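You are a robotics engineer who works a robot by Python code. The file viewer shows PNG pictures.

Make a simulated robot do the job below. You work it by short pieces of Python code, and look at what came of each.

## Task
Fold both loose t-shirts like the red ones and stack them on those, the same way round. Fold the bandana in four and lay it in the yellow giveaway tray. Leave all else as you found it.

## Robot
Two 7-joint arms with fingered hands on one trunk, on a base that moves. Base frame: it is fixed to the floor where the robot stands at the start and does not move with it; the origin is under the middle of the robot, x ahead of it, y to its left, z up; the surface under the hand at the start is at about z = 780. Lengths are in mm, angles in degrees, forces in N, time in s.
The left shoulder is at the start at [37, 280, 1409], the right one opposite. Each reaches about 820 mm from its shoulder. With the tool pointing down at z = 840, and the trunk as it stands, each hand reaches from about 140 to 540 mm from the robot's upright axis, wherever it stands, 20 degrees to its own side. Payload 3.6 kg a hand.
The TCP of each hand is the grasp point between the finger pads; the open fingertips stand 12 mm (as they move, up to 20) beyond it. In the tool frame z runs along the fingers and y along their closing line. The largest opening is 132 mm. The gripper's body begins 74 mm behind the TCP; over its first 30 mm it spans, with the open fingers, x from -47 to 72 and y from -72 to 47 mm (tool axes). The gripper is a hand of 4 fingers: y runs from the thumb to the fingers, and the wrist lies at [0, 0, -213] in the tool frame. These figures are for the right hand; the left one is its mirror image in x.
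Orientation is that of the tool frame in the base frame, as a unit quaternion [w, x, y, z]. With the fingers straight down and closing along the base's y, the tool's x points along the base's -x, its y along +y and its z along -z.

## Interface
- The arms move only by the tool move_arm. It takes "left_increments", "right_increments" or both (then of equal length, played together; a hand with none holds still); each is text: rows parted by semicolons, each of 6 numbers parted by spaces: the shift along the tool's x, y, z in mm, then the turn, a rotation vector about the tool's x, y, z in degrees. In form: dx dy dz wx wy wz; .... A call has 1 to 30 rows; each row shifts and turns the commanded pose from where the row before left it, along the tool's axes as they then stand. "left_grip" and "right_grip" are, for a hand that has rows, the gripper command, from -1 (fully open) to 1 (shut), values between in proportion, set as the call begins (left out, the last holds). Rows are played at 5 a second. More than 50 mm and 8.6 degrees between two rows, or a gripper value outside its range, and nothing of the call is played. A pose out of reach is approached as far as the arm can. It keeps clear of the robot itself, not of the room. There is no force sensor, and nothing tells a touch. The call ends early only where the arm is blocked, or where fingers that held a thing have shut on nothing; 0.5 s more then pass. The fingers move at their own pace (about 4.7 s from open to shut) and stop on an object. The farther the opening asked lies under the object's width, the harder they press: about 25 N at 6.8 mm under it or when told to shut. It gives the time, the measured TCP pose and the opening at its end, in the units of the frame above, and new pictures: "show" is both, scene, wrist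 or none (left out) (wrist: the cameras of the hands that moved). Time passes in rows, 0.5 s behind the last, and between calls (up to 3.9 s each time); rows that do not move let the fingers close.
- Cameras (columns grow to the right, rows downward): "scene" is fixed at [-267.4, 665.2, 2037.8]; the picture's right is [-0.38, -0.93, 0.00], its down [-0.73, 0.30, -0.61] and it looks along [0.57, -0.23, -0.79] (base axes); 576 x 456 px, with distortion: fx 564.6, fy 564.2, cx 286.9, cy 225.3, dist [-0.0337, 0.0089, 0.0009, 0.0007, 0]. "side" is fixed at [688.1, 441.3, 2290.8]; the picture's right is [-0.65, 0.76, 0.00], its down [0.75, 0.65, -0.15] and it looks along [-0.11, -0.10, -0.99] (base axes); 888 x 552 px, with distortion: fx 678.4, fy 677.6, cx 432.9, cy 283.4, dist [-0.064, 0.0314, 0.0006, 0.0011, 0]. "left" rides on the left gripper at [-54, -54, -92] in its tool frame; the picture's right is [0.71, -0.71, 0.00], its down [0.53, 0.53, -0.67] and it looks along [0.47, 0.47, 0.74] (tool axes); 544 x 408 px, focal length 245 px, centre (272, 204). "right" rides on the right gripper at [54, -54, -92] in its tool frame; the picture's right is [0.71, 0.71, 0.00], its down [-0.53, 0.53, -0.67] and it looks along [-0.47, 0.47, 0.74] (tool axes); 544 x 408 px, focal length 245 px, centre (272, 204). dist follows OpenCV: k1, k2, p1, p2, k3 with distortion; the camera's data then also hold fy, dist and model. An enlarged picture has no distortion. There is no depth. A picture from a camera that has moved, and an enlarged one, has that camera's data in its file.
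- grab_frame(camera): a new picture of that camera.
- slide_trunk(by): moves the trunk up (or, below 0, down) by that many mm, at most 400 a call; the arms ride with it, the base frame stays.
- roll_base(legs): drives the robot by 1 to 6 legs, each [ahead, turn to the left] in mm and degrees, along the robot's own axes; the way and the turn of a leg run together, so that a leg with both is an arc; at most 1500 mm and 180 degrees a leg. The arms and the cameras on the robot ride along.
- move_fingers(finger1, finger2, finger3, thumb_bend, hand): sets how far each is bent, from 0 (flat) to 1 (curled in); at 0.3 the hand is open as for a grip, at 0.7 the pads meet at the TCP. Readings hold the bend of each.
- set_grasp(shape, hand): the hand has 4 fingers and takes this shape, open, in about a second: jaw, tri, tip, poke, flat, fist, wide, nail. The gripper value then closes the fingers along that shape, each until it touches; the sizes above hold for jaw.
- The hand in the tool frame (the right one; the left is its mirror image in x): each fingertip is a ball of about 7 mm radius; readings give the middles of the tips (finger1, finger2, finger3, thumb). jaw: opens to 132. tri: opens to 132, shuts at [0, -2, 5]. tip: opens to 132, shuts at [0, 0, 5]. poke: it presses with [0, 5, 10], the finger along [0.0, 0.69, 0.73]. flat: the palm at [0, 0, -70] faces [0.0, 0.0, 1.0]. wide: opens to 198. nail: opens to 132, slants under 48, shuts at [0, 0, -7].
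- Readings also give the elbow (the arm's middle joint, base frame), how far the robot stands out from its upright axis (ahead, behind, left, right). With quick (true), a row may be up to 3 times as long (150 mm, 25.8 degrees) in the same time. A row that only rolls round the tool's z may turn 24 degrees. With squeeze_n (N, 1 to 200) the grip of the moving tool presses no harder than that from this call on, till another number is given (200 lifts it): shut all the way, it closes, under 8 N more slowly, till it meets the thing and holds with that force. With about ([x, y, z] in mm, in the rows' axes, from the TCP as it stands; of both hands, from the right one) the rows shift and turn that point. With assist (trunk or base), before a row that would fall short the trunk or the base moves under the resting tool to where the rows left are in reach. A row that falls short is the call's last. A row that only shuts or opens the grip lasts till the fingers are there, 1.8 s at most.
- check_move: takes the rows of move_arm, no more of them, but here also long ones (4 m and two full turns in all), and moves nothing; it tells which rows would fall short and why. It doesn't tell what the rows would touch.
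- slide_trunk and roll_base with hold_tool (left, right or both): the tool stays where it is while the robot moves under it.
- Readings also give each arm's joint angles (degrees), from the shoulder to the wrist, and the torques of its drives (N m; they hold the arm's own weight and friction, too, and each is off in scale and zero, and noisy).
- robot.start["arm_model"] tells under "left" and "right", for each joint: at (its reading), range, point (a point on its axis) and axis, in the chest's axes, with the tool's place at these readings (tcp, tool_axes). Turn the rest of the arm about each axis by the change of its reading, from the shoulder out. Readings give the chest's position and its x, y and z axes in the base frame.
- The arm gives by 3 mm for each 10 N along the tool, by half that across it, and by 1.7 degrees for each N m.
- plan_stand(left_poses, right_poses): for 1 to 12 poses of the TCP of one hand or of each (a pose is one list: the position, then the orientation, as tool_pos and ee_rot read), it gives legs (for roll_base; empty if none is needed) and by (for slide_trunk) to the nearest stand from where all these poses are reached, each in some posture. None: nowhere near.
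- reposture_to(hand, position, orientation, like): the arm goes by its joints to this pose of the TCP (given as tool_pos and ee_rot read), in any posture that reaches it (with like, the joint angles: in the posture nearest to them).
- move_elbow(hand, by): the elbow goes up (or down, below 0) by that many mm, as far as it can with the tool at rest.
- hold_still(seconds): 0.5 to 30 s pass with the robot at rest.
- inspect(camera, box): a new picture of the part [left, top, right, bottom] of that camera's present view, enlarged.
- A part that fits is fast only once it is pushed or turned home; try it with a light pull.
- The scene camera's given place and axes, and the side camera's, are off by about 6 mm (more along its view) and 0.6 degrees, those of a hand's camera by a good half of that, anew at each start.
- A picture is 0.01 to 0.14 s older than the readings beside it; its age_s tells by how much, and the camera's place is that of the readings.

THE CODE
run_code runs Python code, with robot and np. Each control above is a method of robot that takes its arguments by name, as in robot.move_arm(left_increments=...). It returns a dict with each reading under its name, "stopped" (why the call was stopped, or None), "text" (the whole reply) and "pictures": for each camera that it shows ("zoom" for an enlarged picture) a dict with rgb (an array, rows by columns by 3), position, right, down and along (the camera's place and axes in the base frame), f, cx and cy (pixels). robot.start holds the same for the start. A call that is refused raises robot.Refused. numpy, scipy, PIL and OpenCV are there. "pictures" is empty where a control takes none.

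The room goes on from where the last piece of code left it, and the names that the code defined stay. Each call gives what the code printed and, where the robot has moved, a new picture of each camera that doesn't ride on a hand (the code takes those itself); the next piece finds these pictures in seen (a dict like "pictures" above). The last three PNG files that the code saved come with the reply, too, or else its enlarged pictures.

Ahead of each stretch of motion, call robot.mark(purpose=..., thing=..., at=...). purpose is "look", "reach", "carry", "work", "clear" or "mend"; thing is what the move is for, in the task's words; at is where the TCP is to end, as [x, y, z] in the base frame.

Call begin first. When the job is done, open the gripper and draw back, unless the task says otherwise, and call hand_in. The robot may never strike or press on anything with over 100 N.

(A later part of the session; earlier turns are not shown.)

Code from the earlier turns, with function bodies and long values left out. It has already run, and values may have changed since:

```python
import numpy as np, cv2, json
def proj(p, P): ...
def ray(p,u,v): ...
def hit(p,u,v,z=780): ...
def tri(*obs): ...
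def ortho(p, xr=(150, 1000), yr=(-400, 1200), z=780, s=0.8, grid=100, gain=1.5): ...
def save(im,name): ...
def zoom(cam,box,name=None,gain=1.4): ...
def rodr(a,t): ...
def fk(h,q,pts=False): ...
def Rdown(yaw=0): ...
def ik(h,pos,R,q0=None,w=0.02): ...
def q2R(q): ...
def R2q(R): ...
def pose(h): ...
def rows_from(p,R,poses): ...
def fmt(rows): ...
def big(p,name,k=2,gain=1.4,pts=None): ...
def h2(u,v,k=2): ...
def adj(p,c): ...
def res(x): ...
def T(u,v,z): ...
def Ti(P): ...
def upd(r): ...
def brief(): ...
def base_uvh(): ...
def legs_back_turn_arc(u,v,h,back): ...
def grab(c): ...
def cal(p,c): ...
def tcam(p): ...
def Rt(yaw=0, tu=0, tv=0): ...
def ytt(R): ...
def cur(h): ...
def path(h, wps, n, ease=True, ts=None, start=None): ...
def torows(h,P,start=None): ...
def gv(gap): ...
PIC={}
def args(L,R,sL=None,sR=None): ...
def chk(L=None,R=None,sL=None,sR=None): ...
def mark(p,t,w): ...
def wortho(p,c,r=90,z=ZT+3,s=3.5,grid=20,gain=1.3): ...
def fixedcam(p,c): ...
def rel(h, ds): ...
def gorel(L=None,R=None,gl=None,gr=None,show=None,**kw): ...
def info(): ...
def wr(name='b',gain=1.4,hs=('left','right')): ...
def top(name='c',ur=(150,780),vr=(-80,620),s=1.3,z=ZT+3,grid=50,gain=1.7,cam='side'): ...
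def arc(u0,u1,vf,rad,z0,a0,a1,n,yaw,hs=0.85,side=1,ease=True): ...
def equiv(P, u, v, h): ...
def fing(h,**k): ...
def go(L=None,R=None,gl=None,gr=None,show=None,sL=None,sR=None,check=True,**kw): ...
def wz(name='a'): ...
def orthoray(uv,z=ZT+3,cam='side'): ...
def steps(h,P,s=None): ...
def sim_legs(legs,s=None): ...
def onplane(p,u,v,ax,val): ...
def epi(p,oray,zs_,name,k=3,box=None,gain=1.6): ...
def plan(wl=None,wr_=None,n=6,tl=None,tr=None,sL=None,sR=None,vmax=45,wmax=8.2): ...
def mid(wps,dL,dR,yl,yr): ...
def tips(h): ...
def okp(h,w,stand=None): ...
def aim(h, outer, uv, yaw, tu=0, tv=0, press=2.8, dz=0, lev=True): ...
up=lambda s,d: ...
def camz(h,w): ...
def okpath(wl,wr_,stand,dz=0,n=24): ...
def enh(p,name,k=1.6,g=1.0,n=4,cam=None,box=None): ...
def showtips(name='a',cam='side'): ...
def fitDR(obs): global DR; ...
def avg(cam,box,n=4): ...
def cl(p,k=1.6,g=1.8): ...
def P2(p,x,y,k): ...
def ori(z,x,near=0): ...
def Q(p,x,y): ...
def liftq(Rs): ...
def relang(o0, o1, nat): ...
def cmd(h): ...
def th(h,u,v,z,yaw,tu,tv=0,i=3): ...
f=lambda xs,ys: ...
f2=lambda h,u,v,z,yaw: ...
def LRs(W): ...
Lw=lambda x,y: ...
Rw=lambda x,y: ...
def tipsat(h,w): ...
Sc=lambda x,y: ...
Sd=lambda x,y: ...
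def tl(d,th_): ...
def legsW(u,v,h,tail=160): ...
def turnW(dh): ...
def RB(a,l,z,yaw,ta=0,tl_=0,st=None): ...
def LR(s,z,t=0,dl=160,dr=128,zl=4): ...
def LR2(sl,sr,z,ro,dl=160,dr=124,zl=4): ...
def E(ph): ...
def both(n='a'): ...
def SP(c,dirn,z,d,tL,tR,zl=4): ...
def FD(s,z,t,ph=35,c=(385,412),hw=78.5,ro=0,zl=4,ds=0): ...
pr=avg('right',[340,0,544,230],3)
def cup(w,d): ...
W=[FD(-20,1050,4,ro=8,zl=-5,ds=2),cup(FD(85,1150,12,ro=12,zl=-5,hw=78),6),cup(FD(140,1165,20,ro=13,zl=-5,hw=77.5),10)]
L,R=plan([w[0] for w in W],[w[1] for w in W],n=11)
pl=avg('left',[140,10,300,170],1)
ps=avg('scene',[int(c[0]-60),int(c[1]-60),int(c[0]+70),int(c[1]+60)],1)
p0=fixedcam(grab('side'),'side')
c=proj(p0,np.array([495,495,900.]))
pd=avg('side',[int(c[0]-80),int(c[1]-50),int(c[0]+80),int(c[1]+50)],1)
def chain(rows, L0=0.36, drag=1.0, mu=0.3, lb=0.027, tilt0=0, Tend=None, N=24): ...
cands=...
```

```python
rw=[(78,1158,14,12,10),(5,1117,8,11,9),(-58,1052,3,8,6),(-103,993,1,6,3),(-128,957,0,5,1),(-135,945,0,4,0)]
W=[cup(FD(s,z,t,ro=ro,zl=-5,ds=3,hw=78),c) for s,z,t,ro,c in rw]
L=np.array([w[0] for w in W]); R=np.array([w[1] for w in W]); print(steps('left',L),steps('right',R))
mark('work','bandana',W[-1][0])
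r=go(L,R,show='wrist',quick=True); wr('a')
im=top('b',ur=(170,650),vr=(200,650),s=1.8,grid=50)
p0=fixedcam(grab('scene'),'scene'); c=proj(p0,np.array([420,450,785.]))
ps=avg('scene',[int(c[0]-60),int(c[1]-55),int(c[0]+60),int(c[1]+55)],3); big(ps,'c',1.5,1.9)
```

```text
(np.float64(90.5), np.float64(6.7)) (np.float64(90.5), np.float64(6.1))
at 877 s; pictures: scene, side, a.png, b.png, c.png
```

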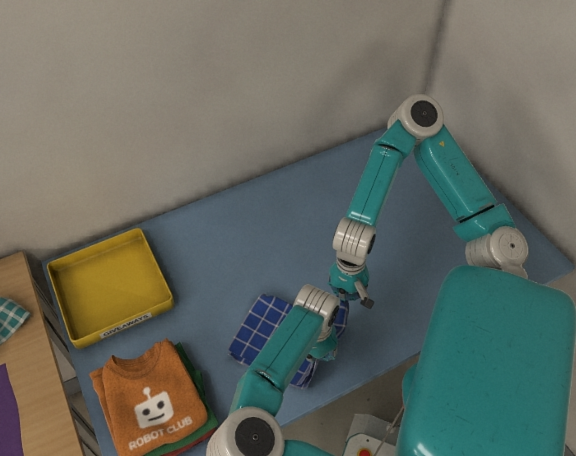

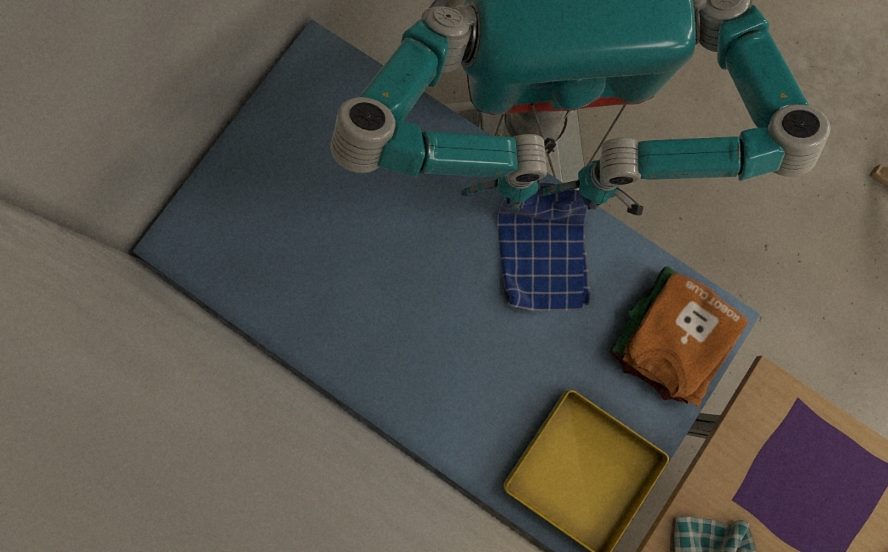

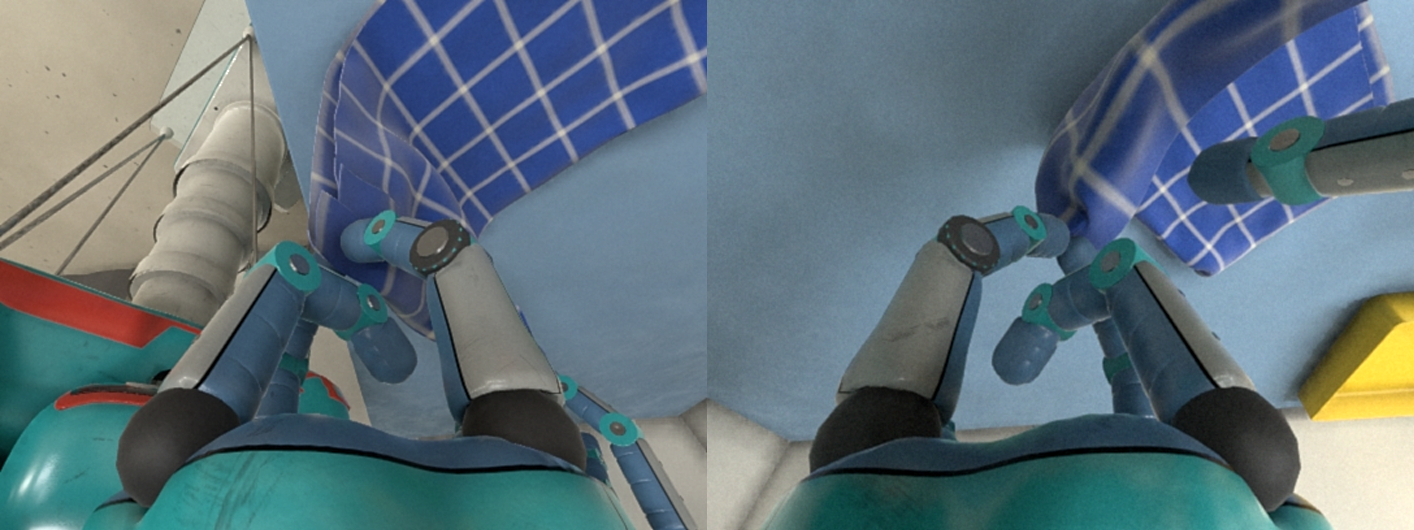

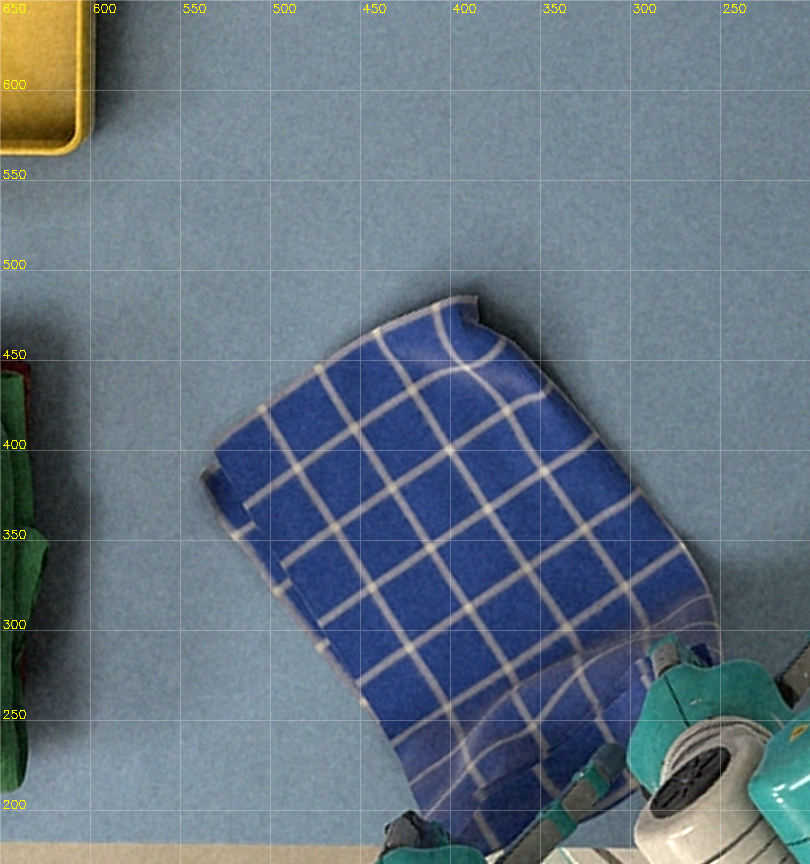

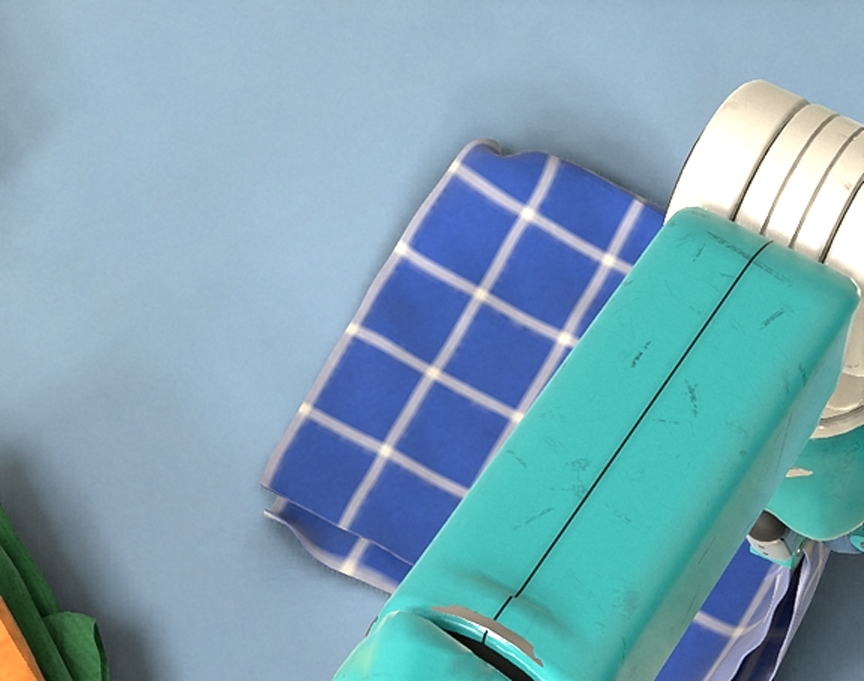

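```python
p0=fixedcam(grab('side'),'side'); c=proj(p0,np.array([430,450,785.]))
pd=avg('side',[int(c[0]-65),int(c[1]-42),int(c[0]+65),int(c[1]+42)],5); big(pd,'a',1.3,2.4)
pr=avg('right',[340,110,460,230],3); big(pr,'b',1.5,1.9)
pl=avg('left',[170,0,400,270],3); big(pl,'c',1.7,1.7)
```

```text
at 877 s; pictures: a.png, b.png, c.png
```

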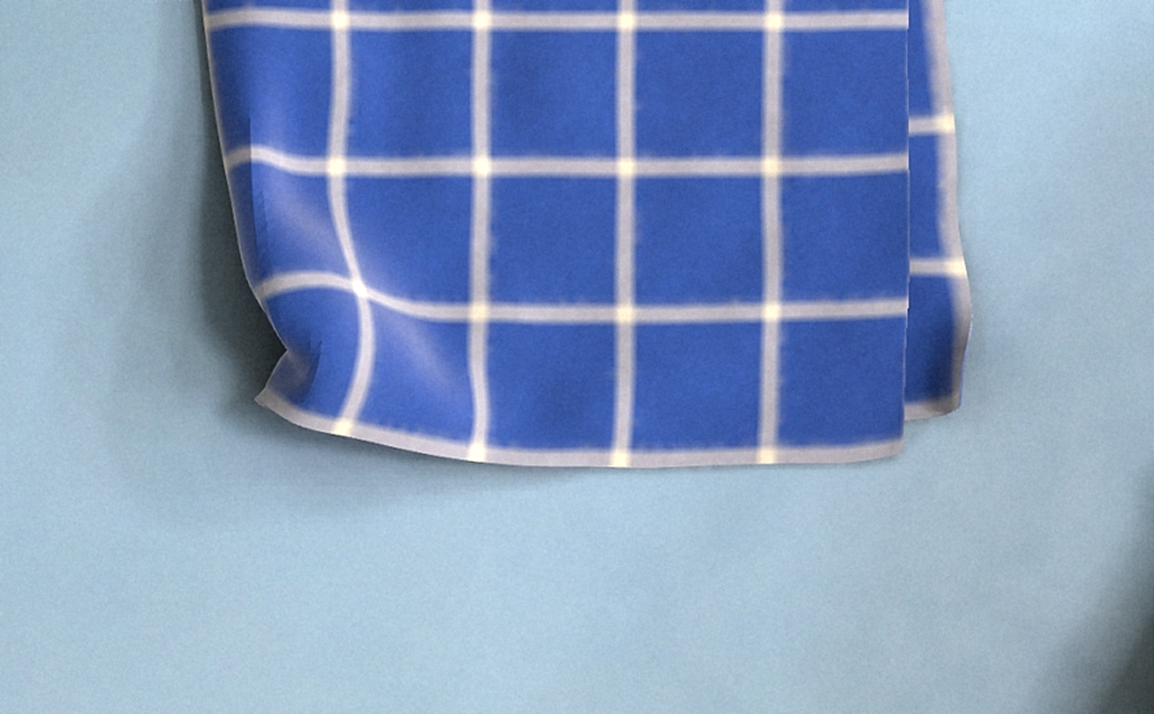

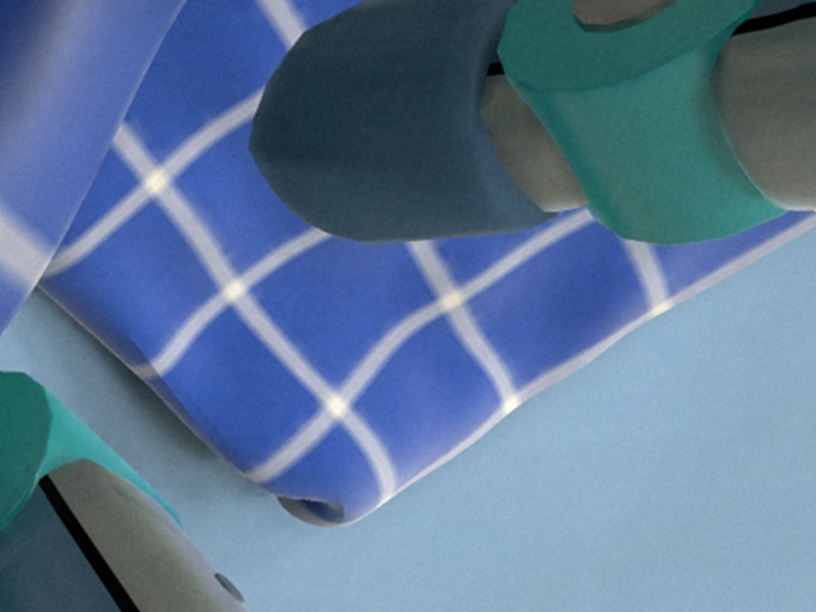

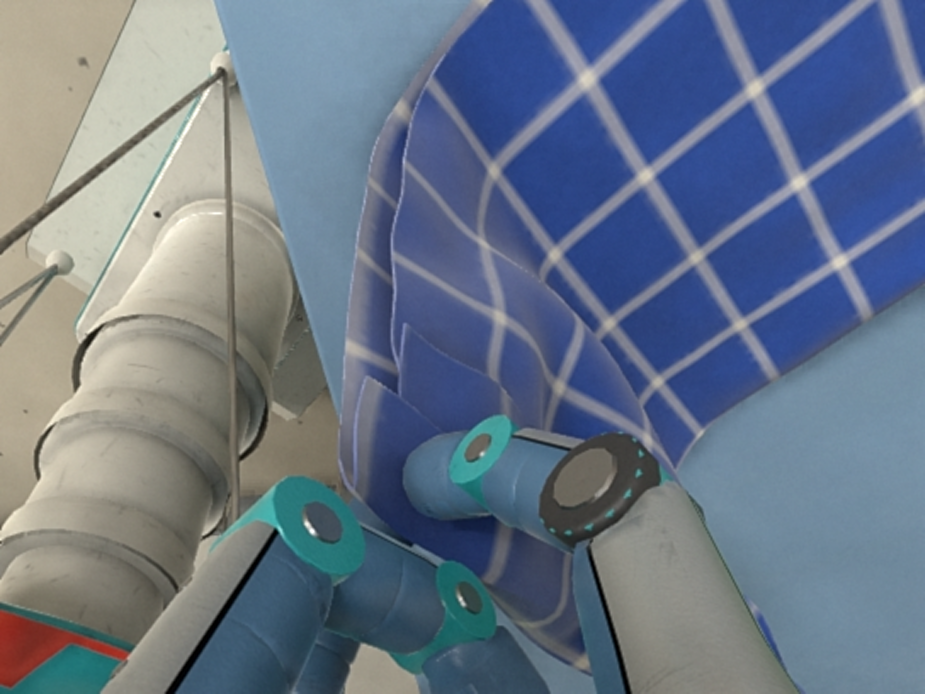

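```python
fa,fl=E(31); Cc=np.array([399,532.])
def F2(al,ar,ll,z,t,ro=0,d=157,zl=0):
    A=Cc+[3,4]+al*fa+ll*fl; B=Cc+[7,3]+ar*fa+(ll-d)*fl
    return [*A,z+zl,121,*(t*fa-ro*fl)],[*B,z,-59,*(t*fa)]
W=[F2(-145,-141,-21,928,8,4,zl=-3),F2(-82,-77,-14,884,18,3,zl=-1),F2(-52,-46,-10,845,25,3,zl=0)]
L,R=plan([w[0] for w in W],[w[1] for w in W],n=9); print(len(L),np.linalg.norm(L[:,:3]-R[:,:3],axis=1).round(0))
mark('work','bandana',F2(-38,-32,-10,808,25)[0])
r=go(L,R,show='wrist'); wr('a')
im=top('b',ur=(170,650),vr=(200,650),s=1.8,grid=50)
im1=wortho(PIC['left'],(380,500),r=90,s=4,grid=10,gain=1.5,z=784); im2=wortho(PIC['right'],(450,390),r=90,s=4,grid=10,gain=1.6,z=790)
save(np.hstack([im1,im2]),'c'); print(cur('left'),cur('right'))
```

```text
9 [157. 158. 159. 160. 160. 160. 160. 160. 160.]
[362.72 500.62 845.7  120.75  23.38  10.35] [453.13 368.77 845.2  -59.09  21.35  13.03]
at 879 s; pictures: scene, side, a.png, b.png, c.png
```

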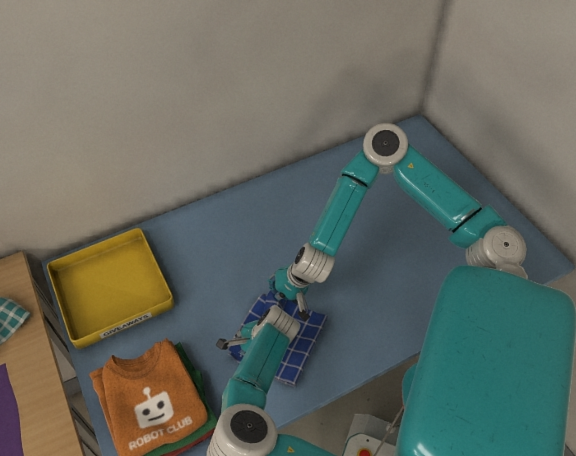

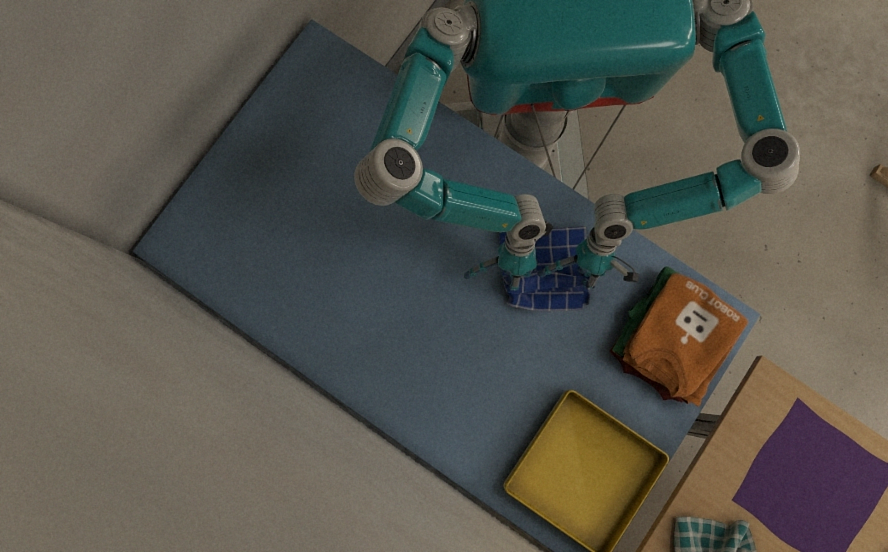

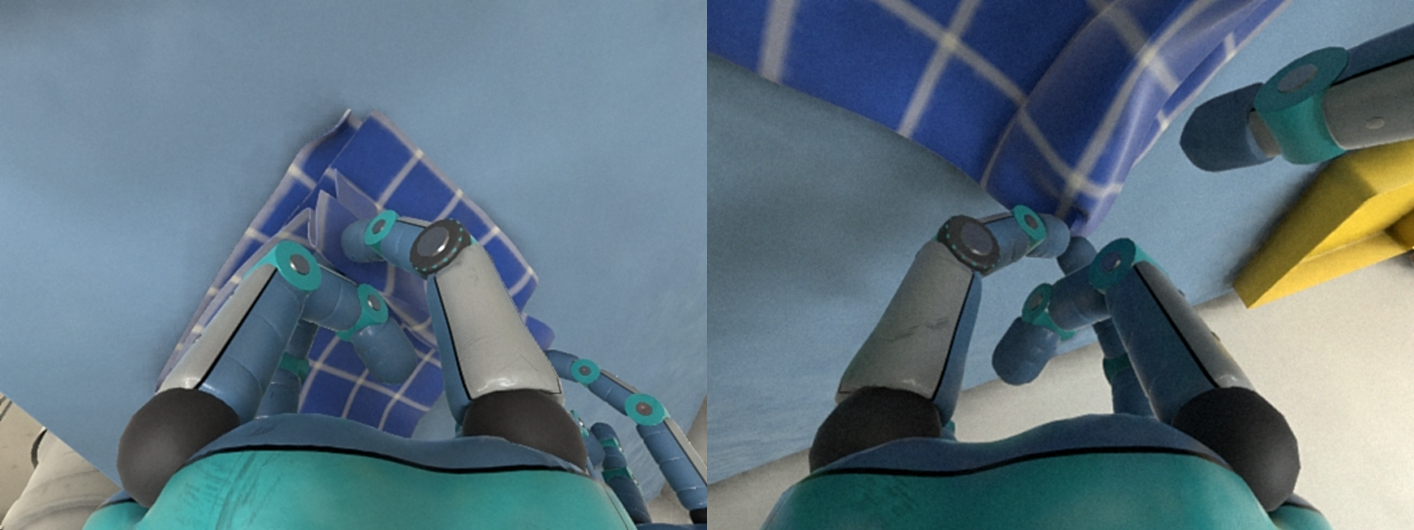

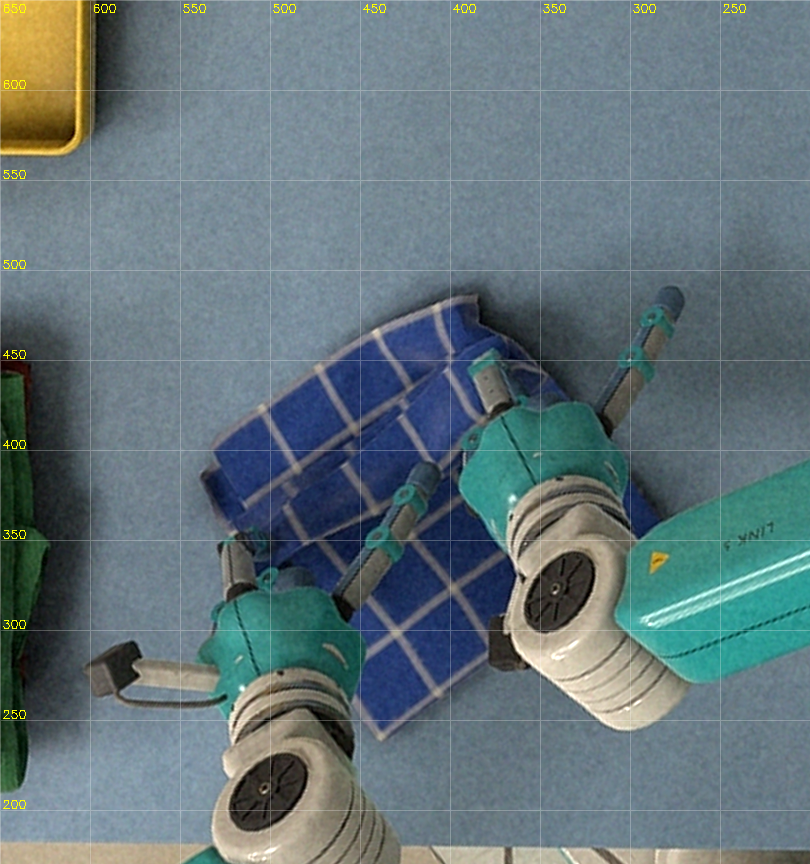

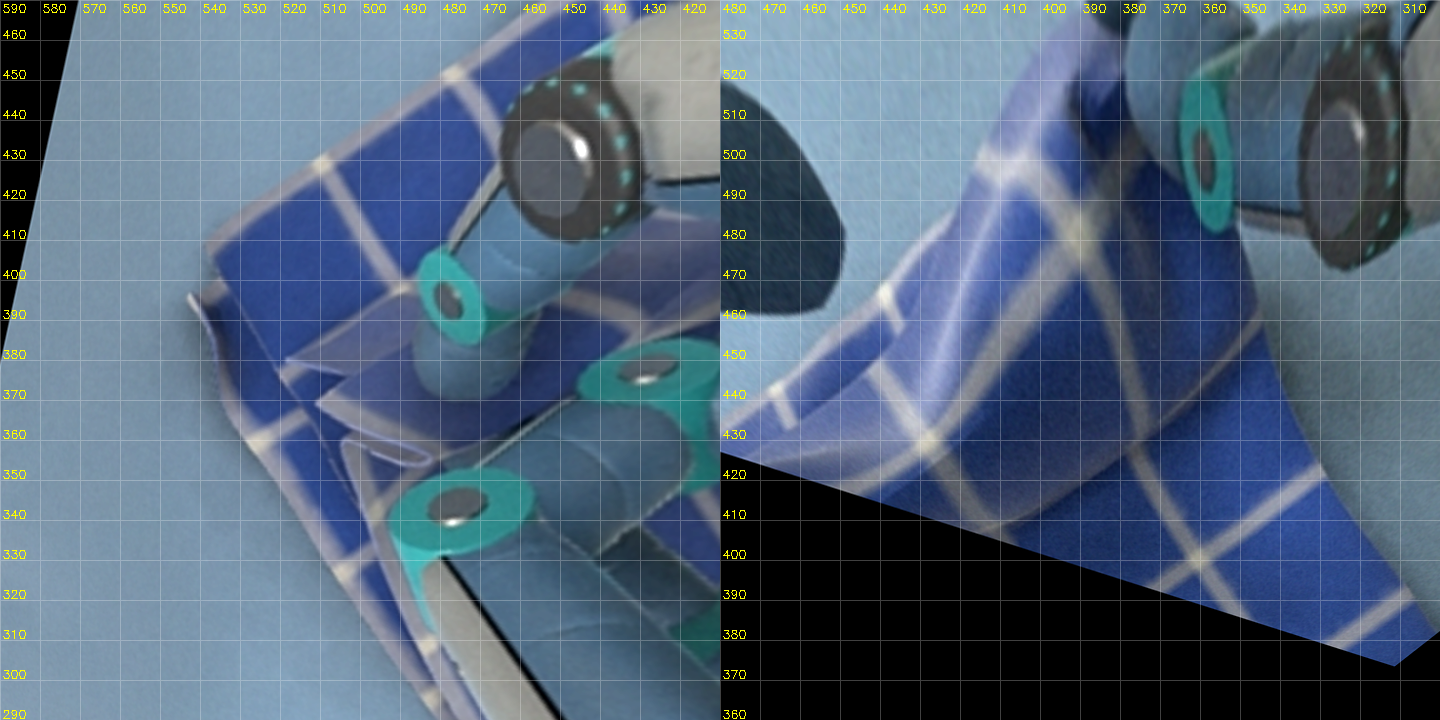

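```python
wl=[381,510.5,828,121,*(36*fa-3*fl)]; wr_=[462,372.5,830,-59,*(36*fa)]
L,R=plan([wl],[wr_],n=3)
r=go(L,R,show='wrist'); both('a')
im=top('b',ur=(200,560),vr=(240,600),s=2.3,grid=50)
print(cur('left'),cur('right'))
```

```text
[381.3  510.99 828.1  121.06  32.32  15.69] [461.39 372.1  830.4  -59.1   30.9   18.37]
at 881 s; pictures: scene, side, a.png, b.png
```

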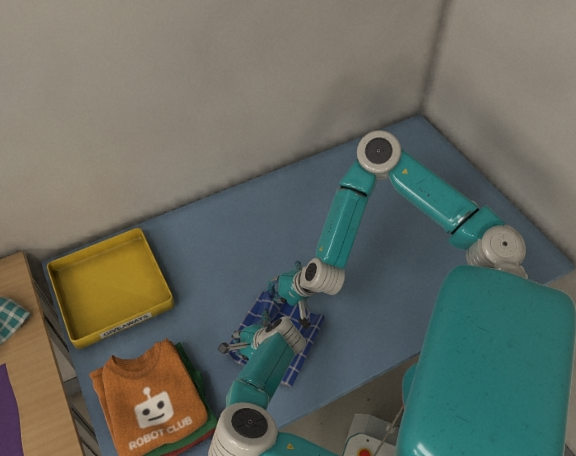

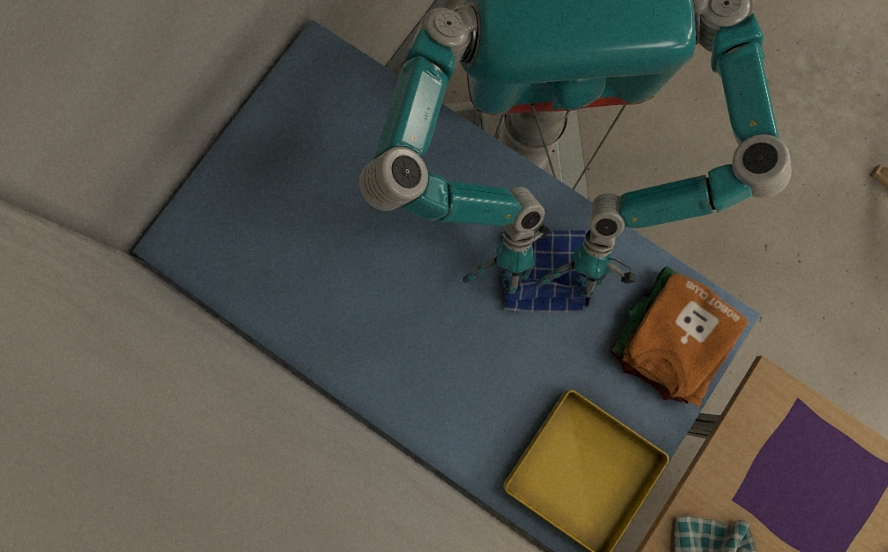

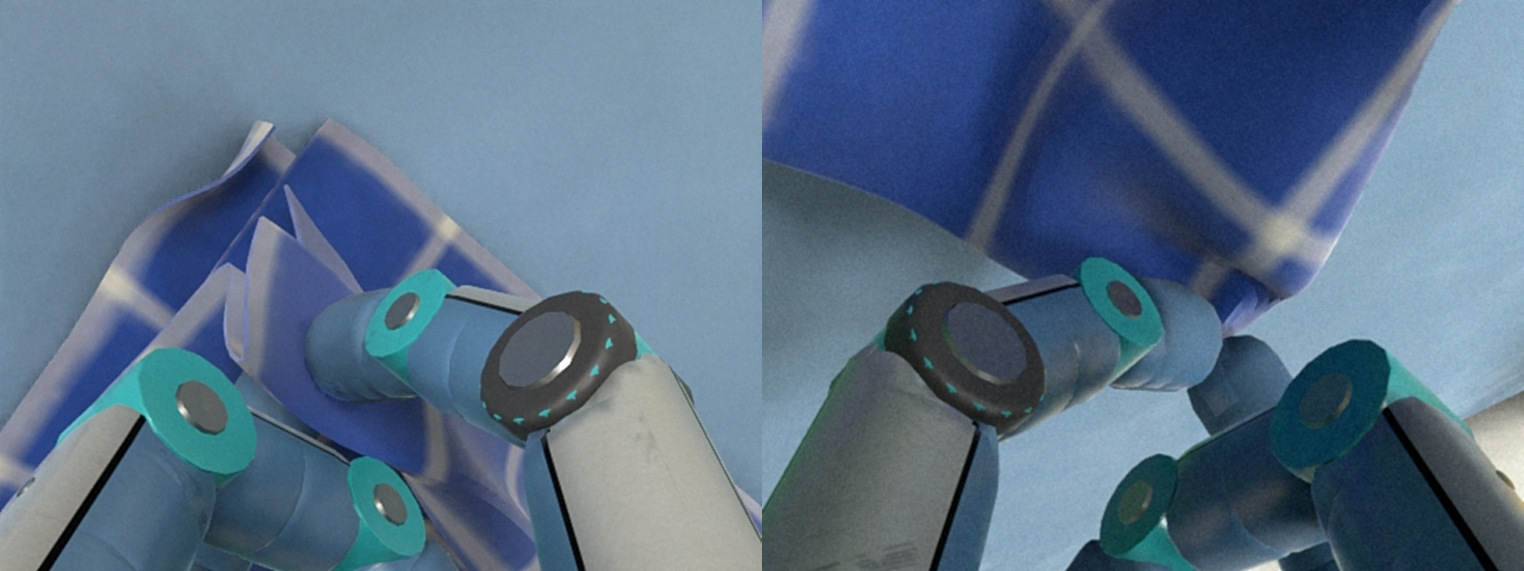

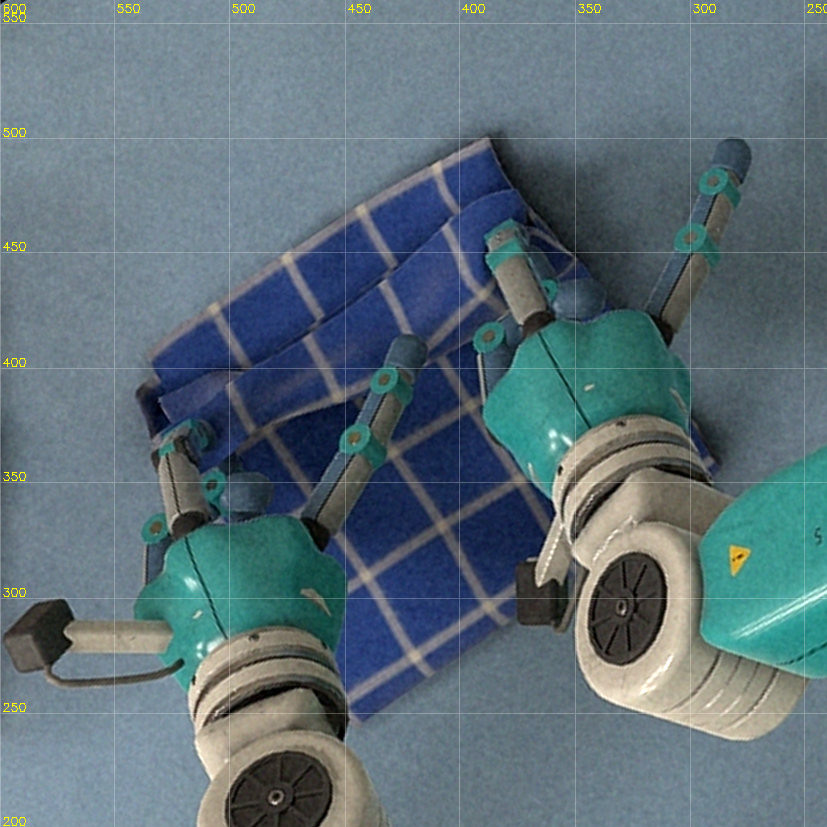

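```python
mark('clear','bandana',wl)
fing('left',finger2=0.59,thumb_bend=0.59); fing('right',finger2=0.59,thumb_bend=0.59)
both('a'); im=top('b',ur=(200,560),vr=(240,600),s=2.3,grid=50)
```

```text
left [1.0, 0.59, 0.01, 0.59] [[17.6, -0.7, -38.9], [-0.8, 23.4, 5.0], [97.5, 0.2, -11.7], [-0.2, -23.8, 4.2]]
right [1.0, 0.59, 0.01, 0.59] [[-17.0, 0.0, -37.5], [-1.0, 25.7, 5.9], [-98.3, -0.5, -10.5], [0.2, -24.2, 4.8]]
at 883 s; pictures: scene, side, a.png, b.png
```

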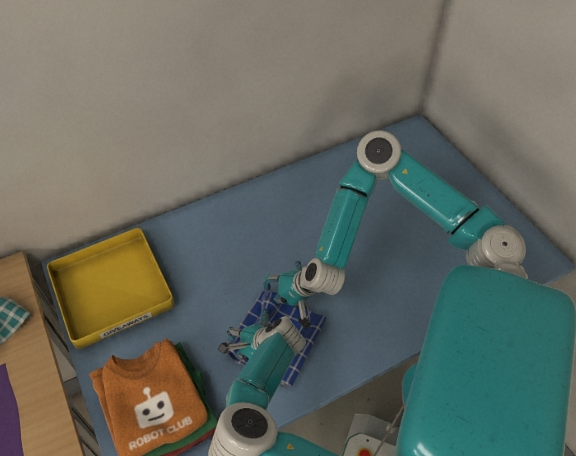

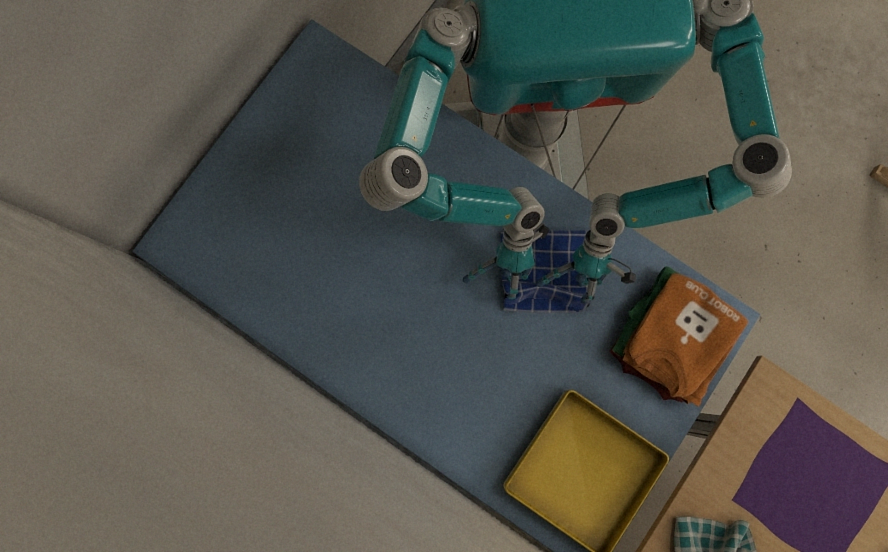

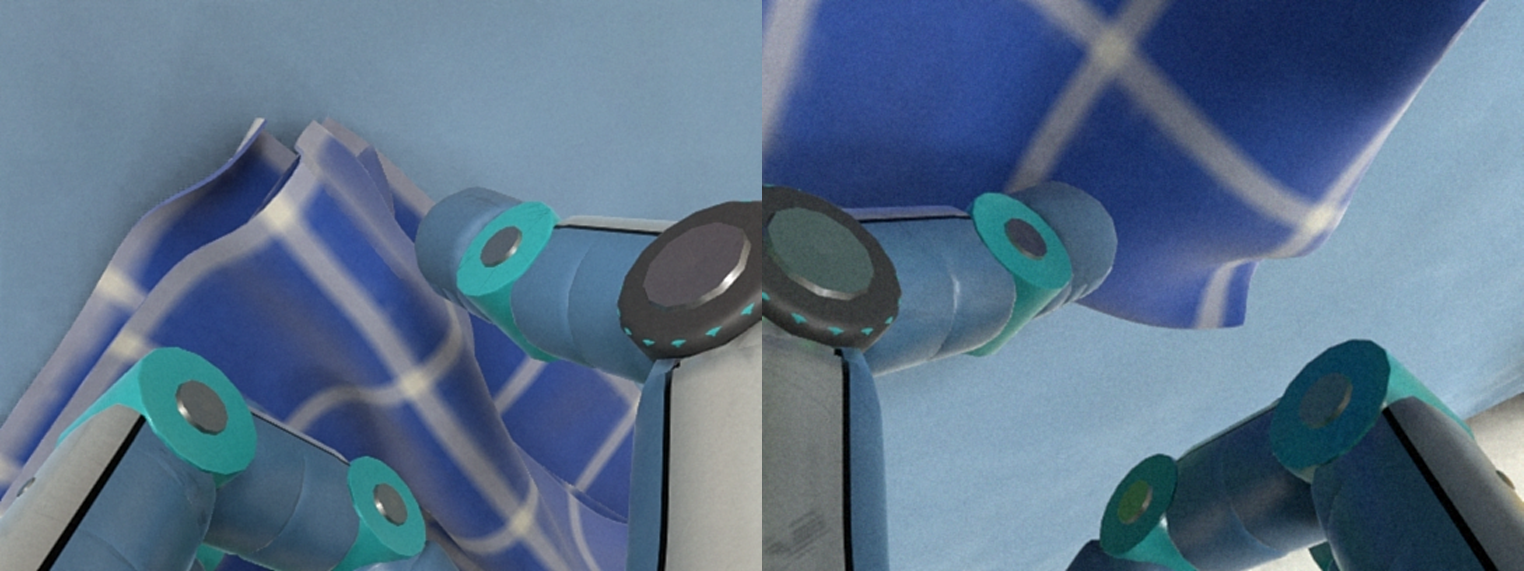

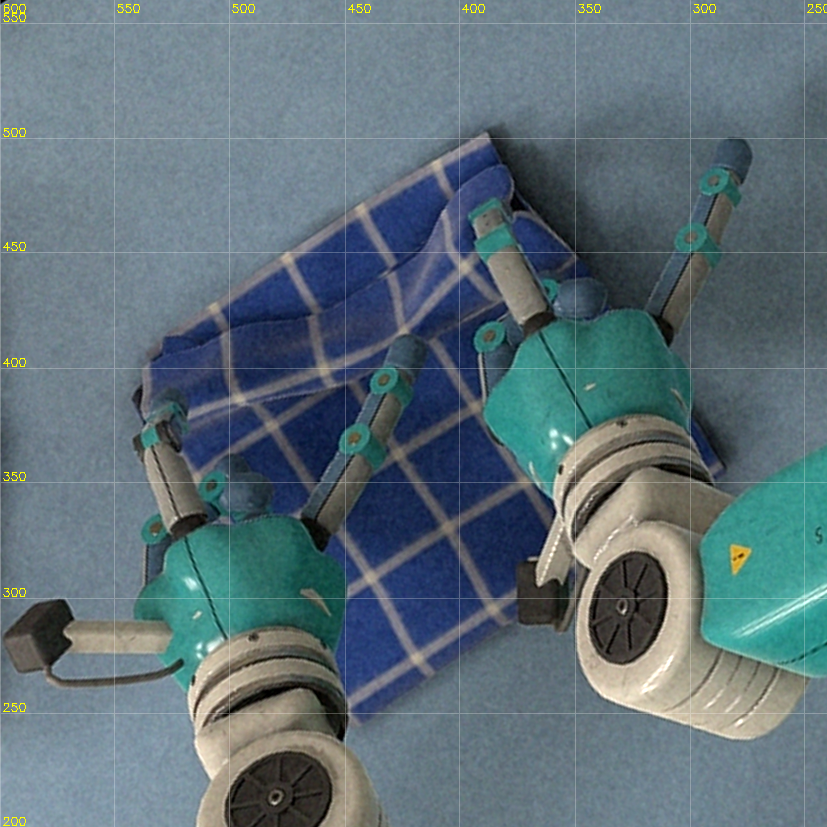

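```python
wl=[280,440,880,123,0,0]; wr_=[372,312,880,-57,0,0]
a=list(cur('left')); b=list(cur('right'))
L,R=plan([[a[0]-18,a[1]-11,a[2]+38,121,26,13],wl],[[b[0]-18,b[1]-11,b[2]+38,-59,25,15],wr_],n=7)
mark('reach','bandana',[286,443,800])
r=go(L,R,show='wrist'); wr('a')
im=top('b',ur=(200,560),vr=(240,600),s=2.3,grid=50)
p0=fixedcam(grab('scene'),'scene'); c=proj(p0,np.array([380,420,785.]))
ps=avg('scene',[int(c[0]-65),int(c[1]-60),int(c[0]+65),int(c[1]+60)],3); big(ps,'c',1.5,1.9)
```

```text
at 885 s; pictures: scene, side, a.png, b.png, c.png
```

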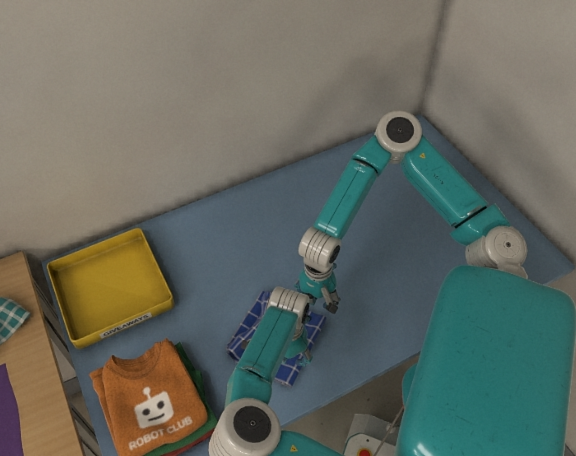

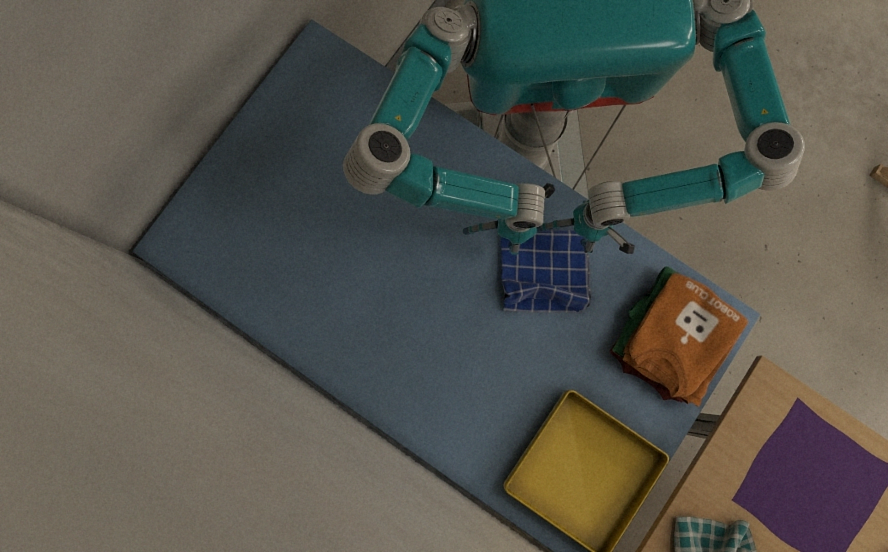

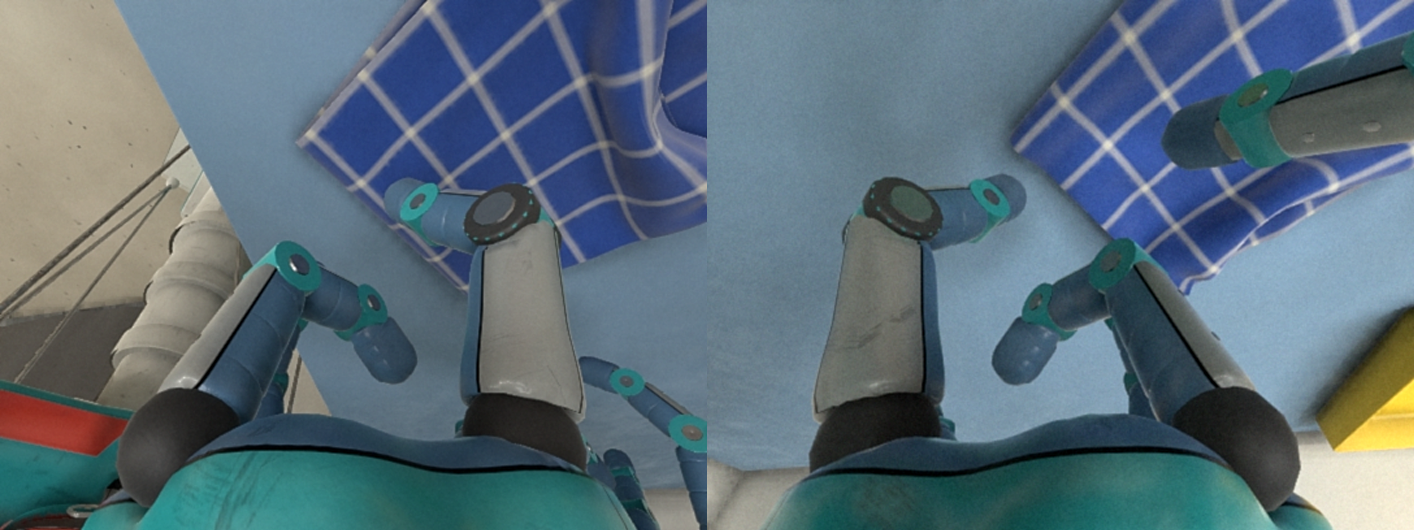

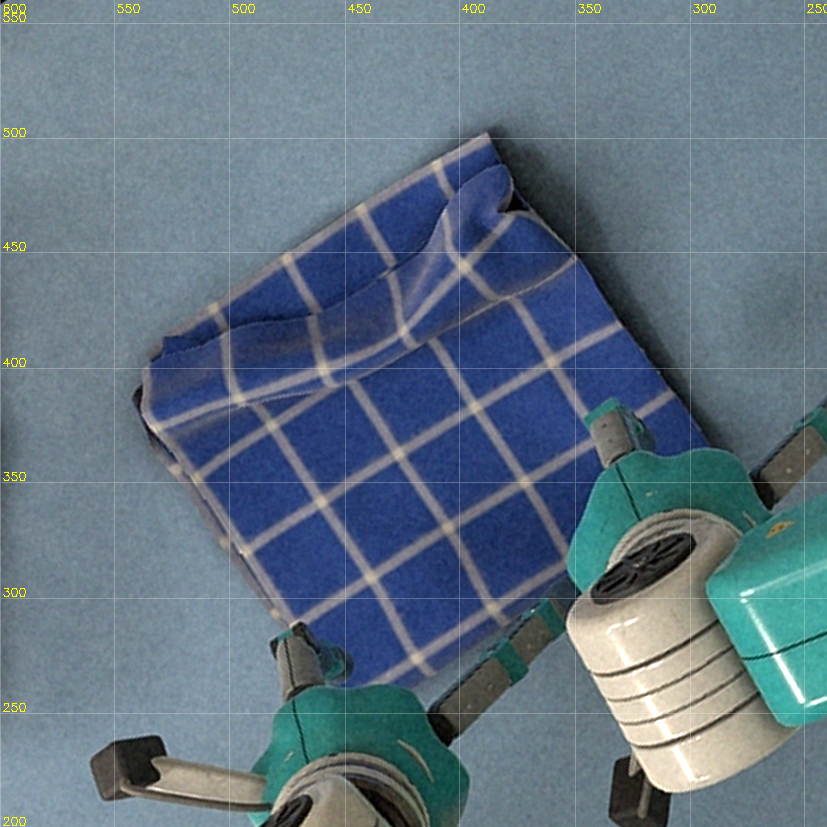

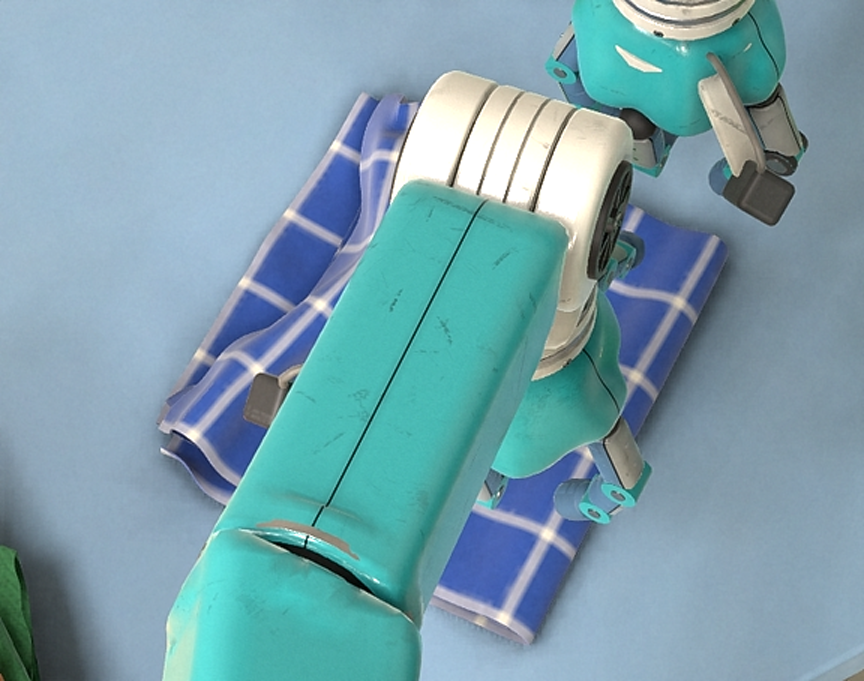

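```python
im1=wortho(PIC['left'],(290,440),r=70,s=5.5,grid=10,gain=1.5,z=787); im2=wortho(PIC['right'],(380,315),r=70,s=5.5,grid=10,gain=1.6,z=789)
save(np.hstack([im1,im2]),'a')
def TR(u,z,t,vc=725,hw=76,ph=0):
    a,l=E(ph); p=np.array([u,vc])
    return [*(p+hw*l),z+4,90+ph,*(t*a)],[*(p-hw*l),z,ph-90,*(t*a)]
def chk2(W,st,dz=0): return okpath([w[0] for w in W],[w[1] for w in W],st,dz=dz,n=30)
for st in[(0,575,7),(0,600,7),(10,610,5),(0,640,5)]:
    u,v,h=st
    W0=[(RB(450,76,1040,90,10,0,st),RB(450,-76,1040,-90,10,0,st))]
    for um,t in((760,52),(790,62)):
        print(st,um,chk2(W0+[TR(um,985,t),TR(700,900,35),TR(640,830,14)],st))
```

```text
(0, 575, 7) 760 right row 19, 20 (row 19: the arm is stretched; short by 10.0 mm and 1.0 degrees; the last pose is in reach with th
(0, 575, 7) 790 right row 18, 19 (row 18: the arm is stretched; short by 9.0 mm and 1.0 degrees; the last pose is in reach with the
(0, 600, 7) 760 ok
(0, 600, 7) 790 ok
(10, 610, 5) 760 ok
(10, 610, 5) 790 ok
(0, 640, 5) 760 ok
(0, 640, 5) 790 ok
at 885 s; pictures: scene, side, a.png
```

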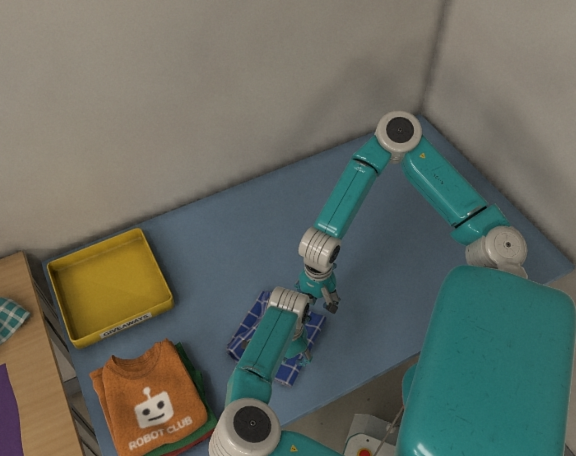

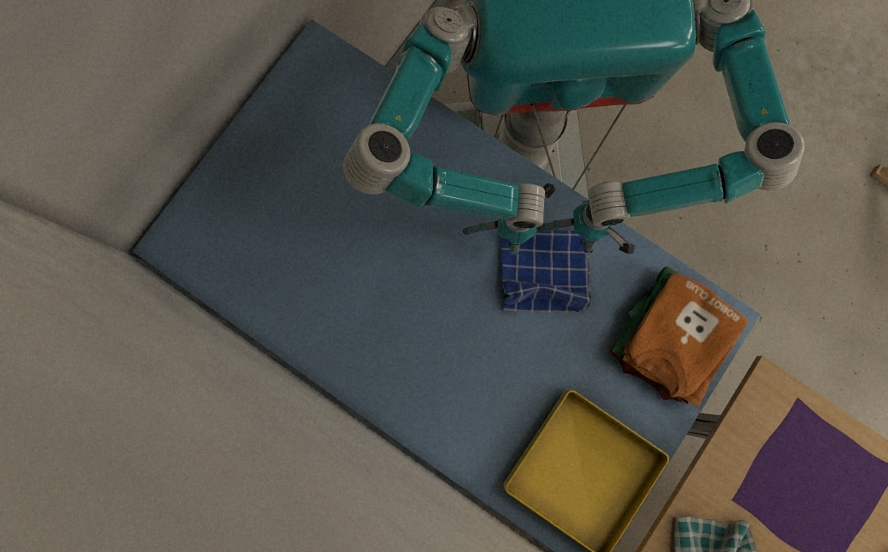

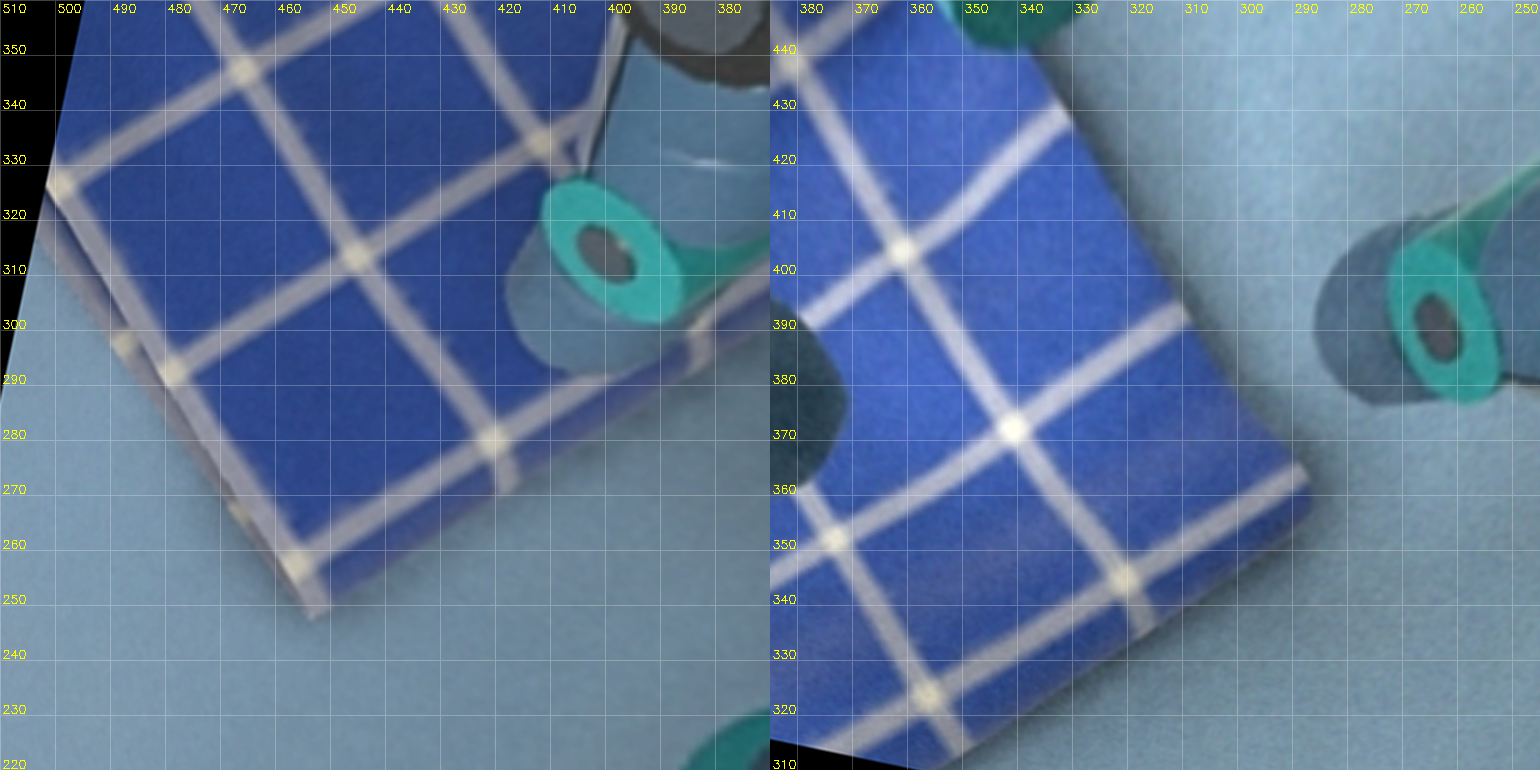

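```python
fa,fl=E(33)
gL=aim('left',1,(264,436.5),123,0,0,press=1.2); gR=aim('right',3,(352.5,303.5),-57,0,0,press=-0.2)
print(np.round(gL,1),np.round(gR,1))
mark('reach','bandana',gL)
L,R=plan([up(gL,22),gL],[up(gR,22),gR],n=5)
r=go(L,R,show='wrist')
print(cur('left')[2]-gL[2],cur('right')[2]-gR[2],tips('left')[[1,3]].round(1),tips('right')[[1,3]].round(1))
both()
```

```text
[284.  448.6 797.7 123.    0.2   0.1] [373.1 317.6 793.5 -57.    0.9   0.6]
-0.0958588430743248 -0.0930496839287116 [[265.4 436.8 792.6]
 [304.9 461.7 792.9]] [[394.9 330.1 788. ]
 [352.1 302.7 788. ]]
at 886 s; pictures: scene, side, a.png
```

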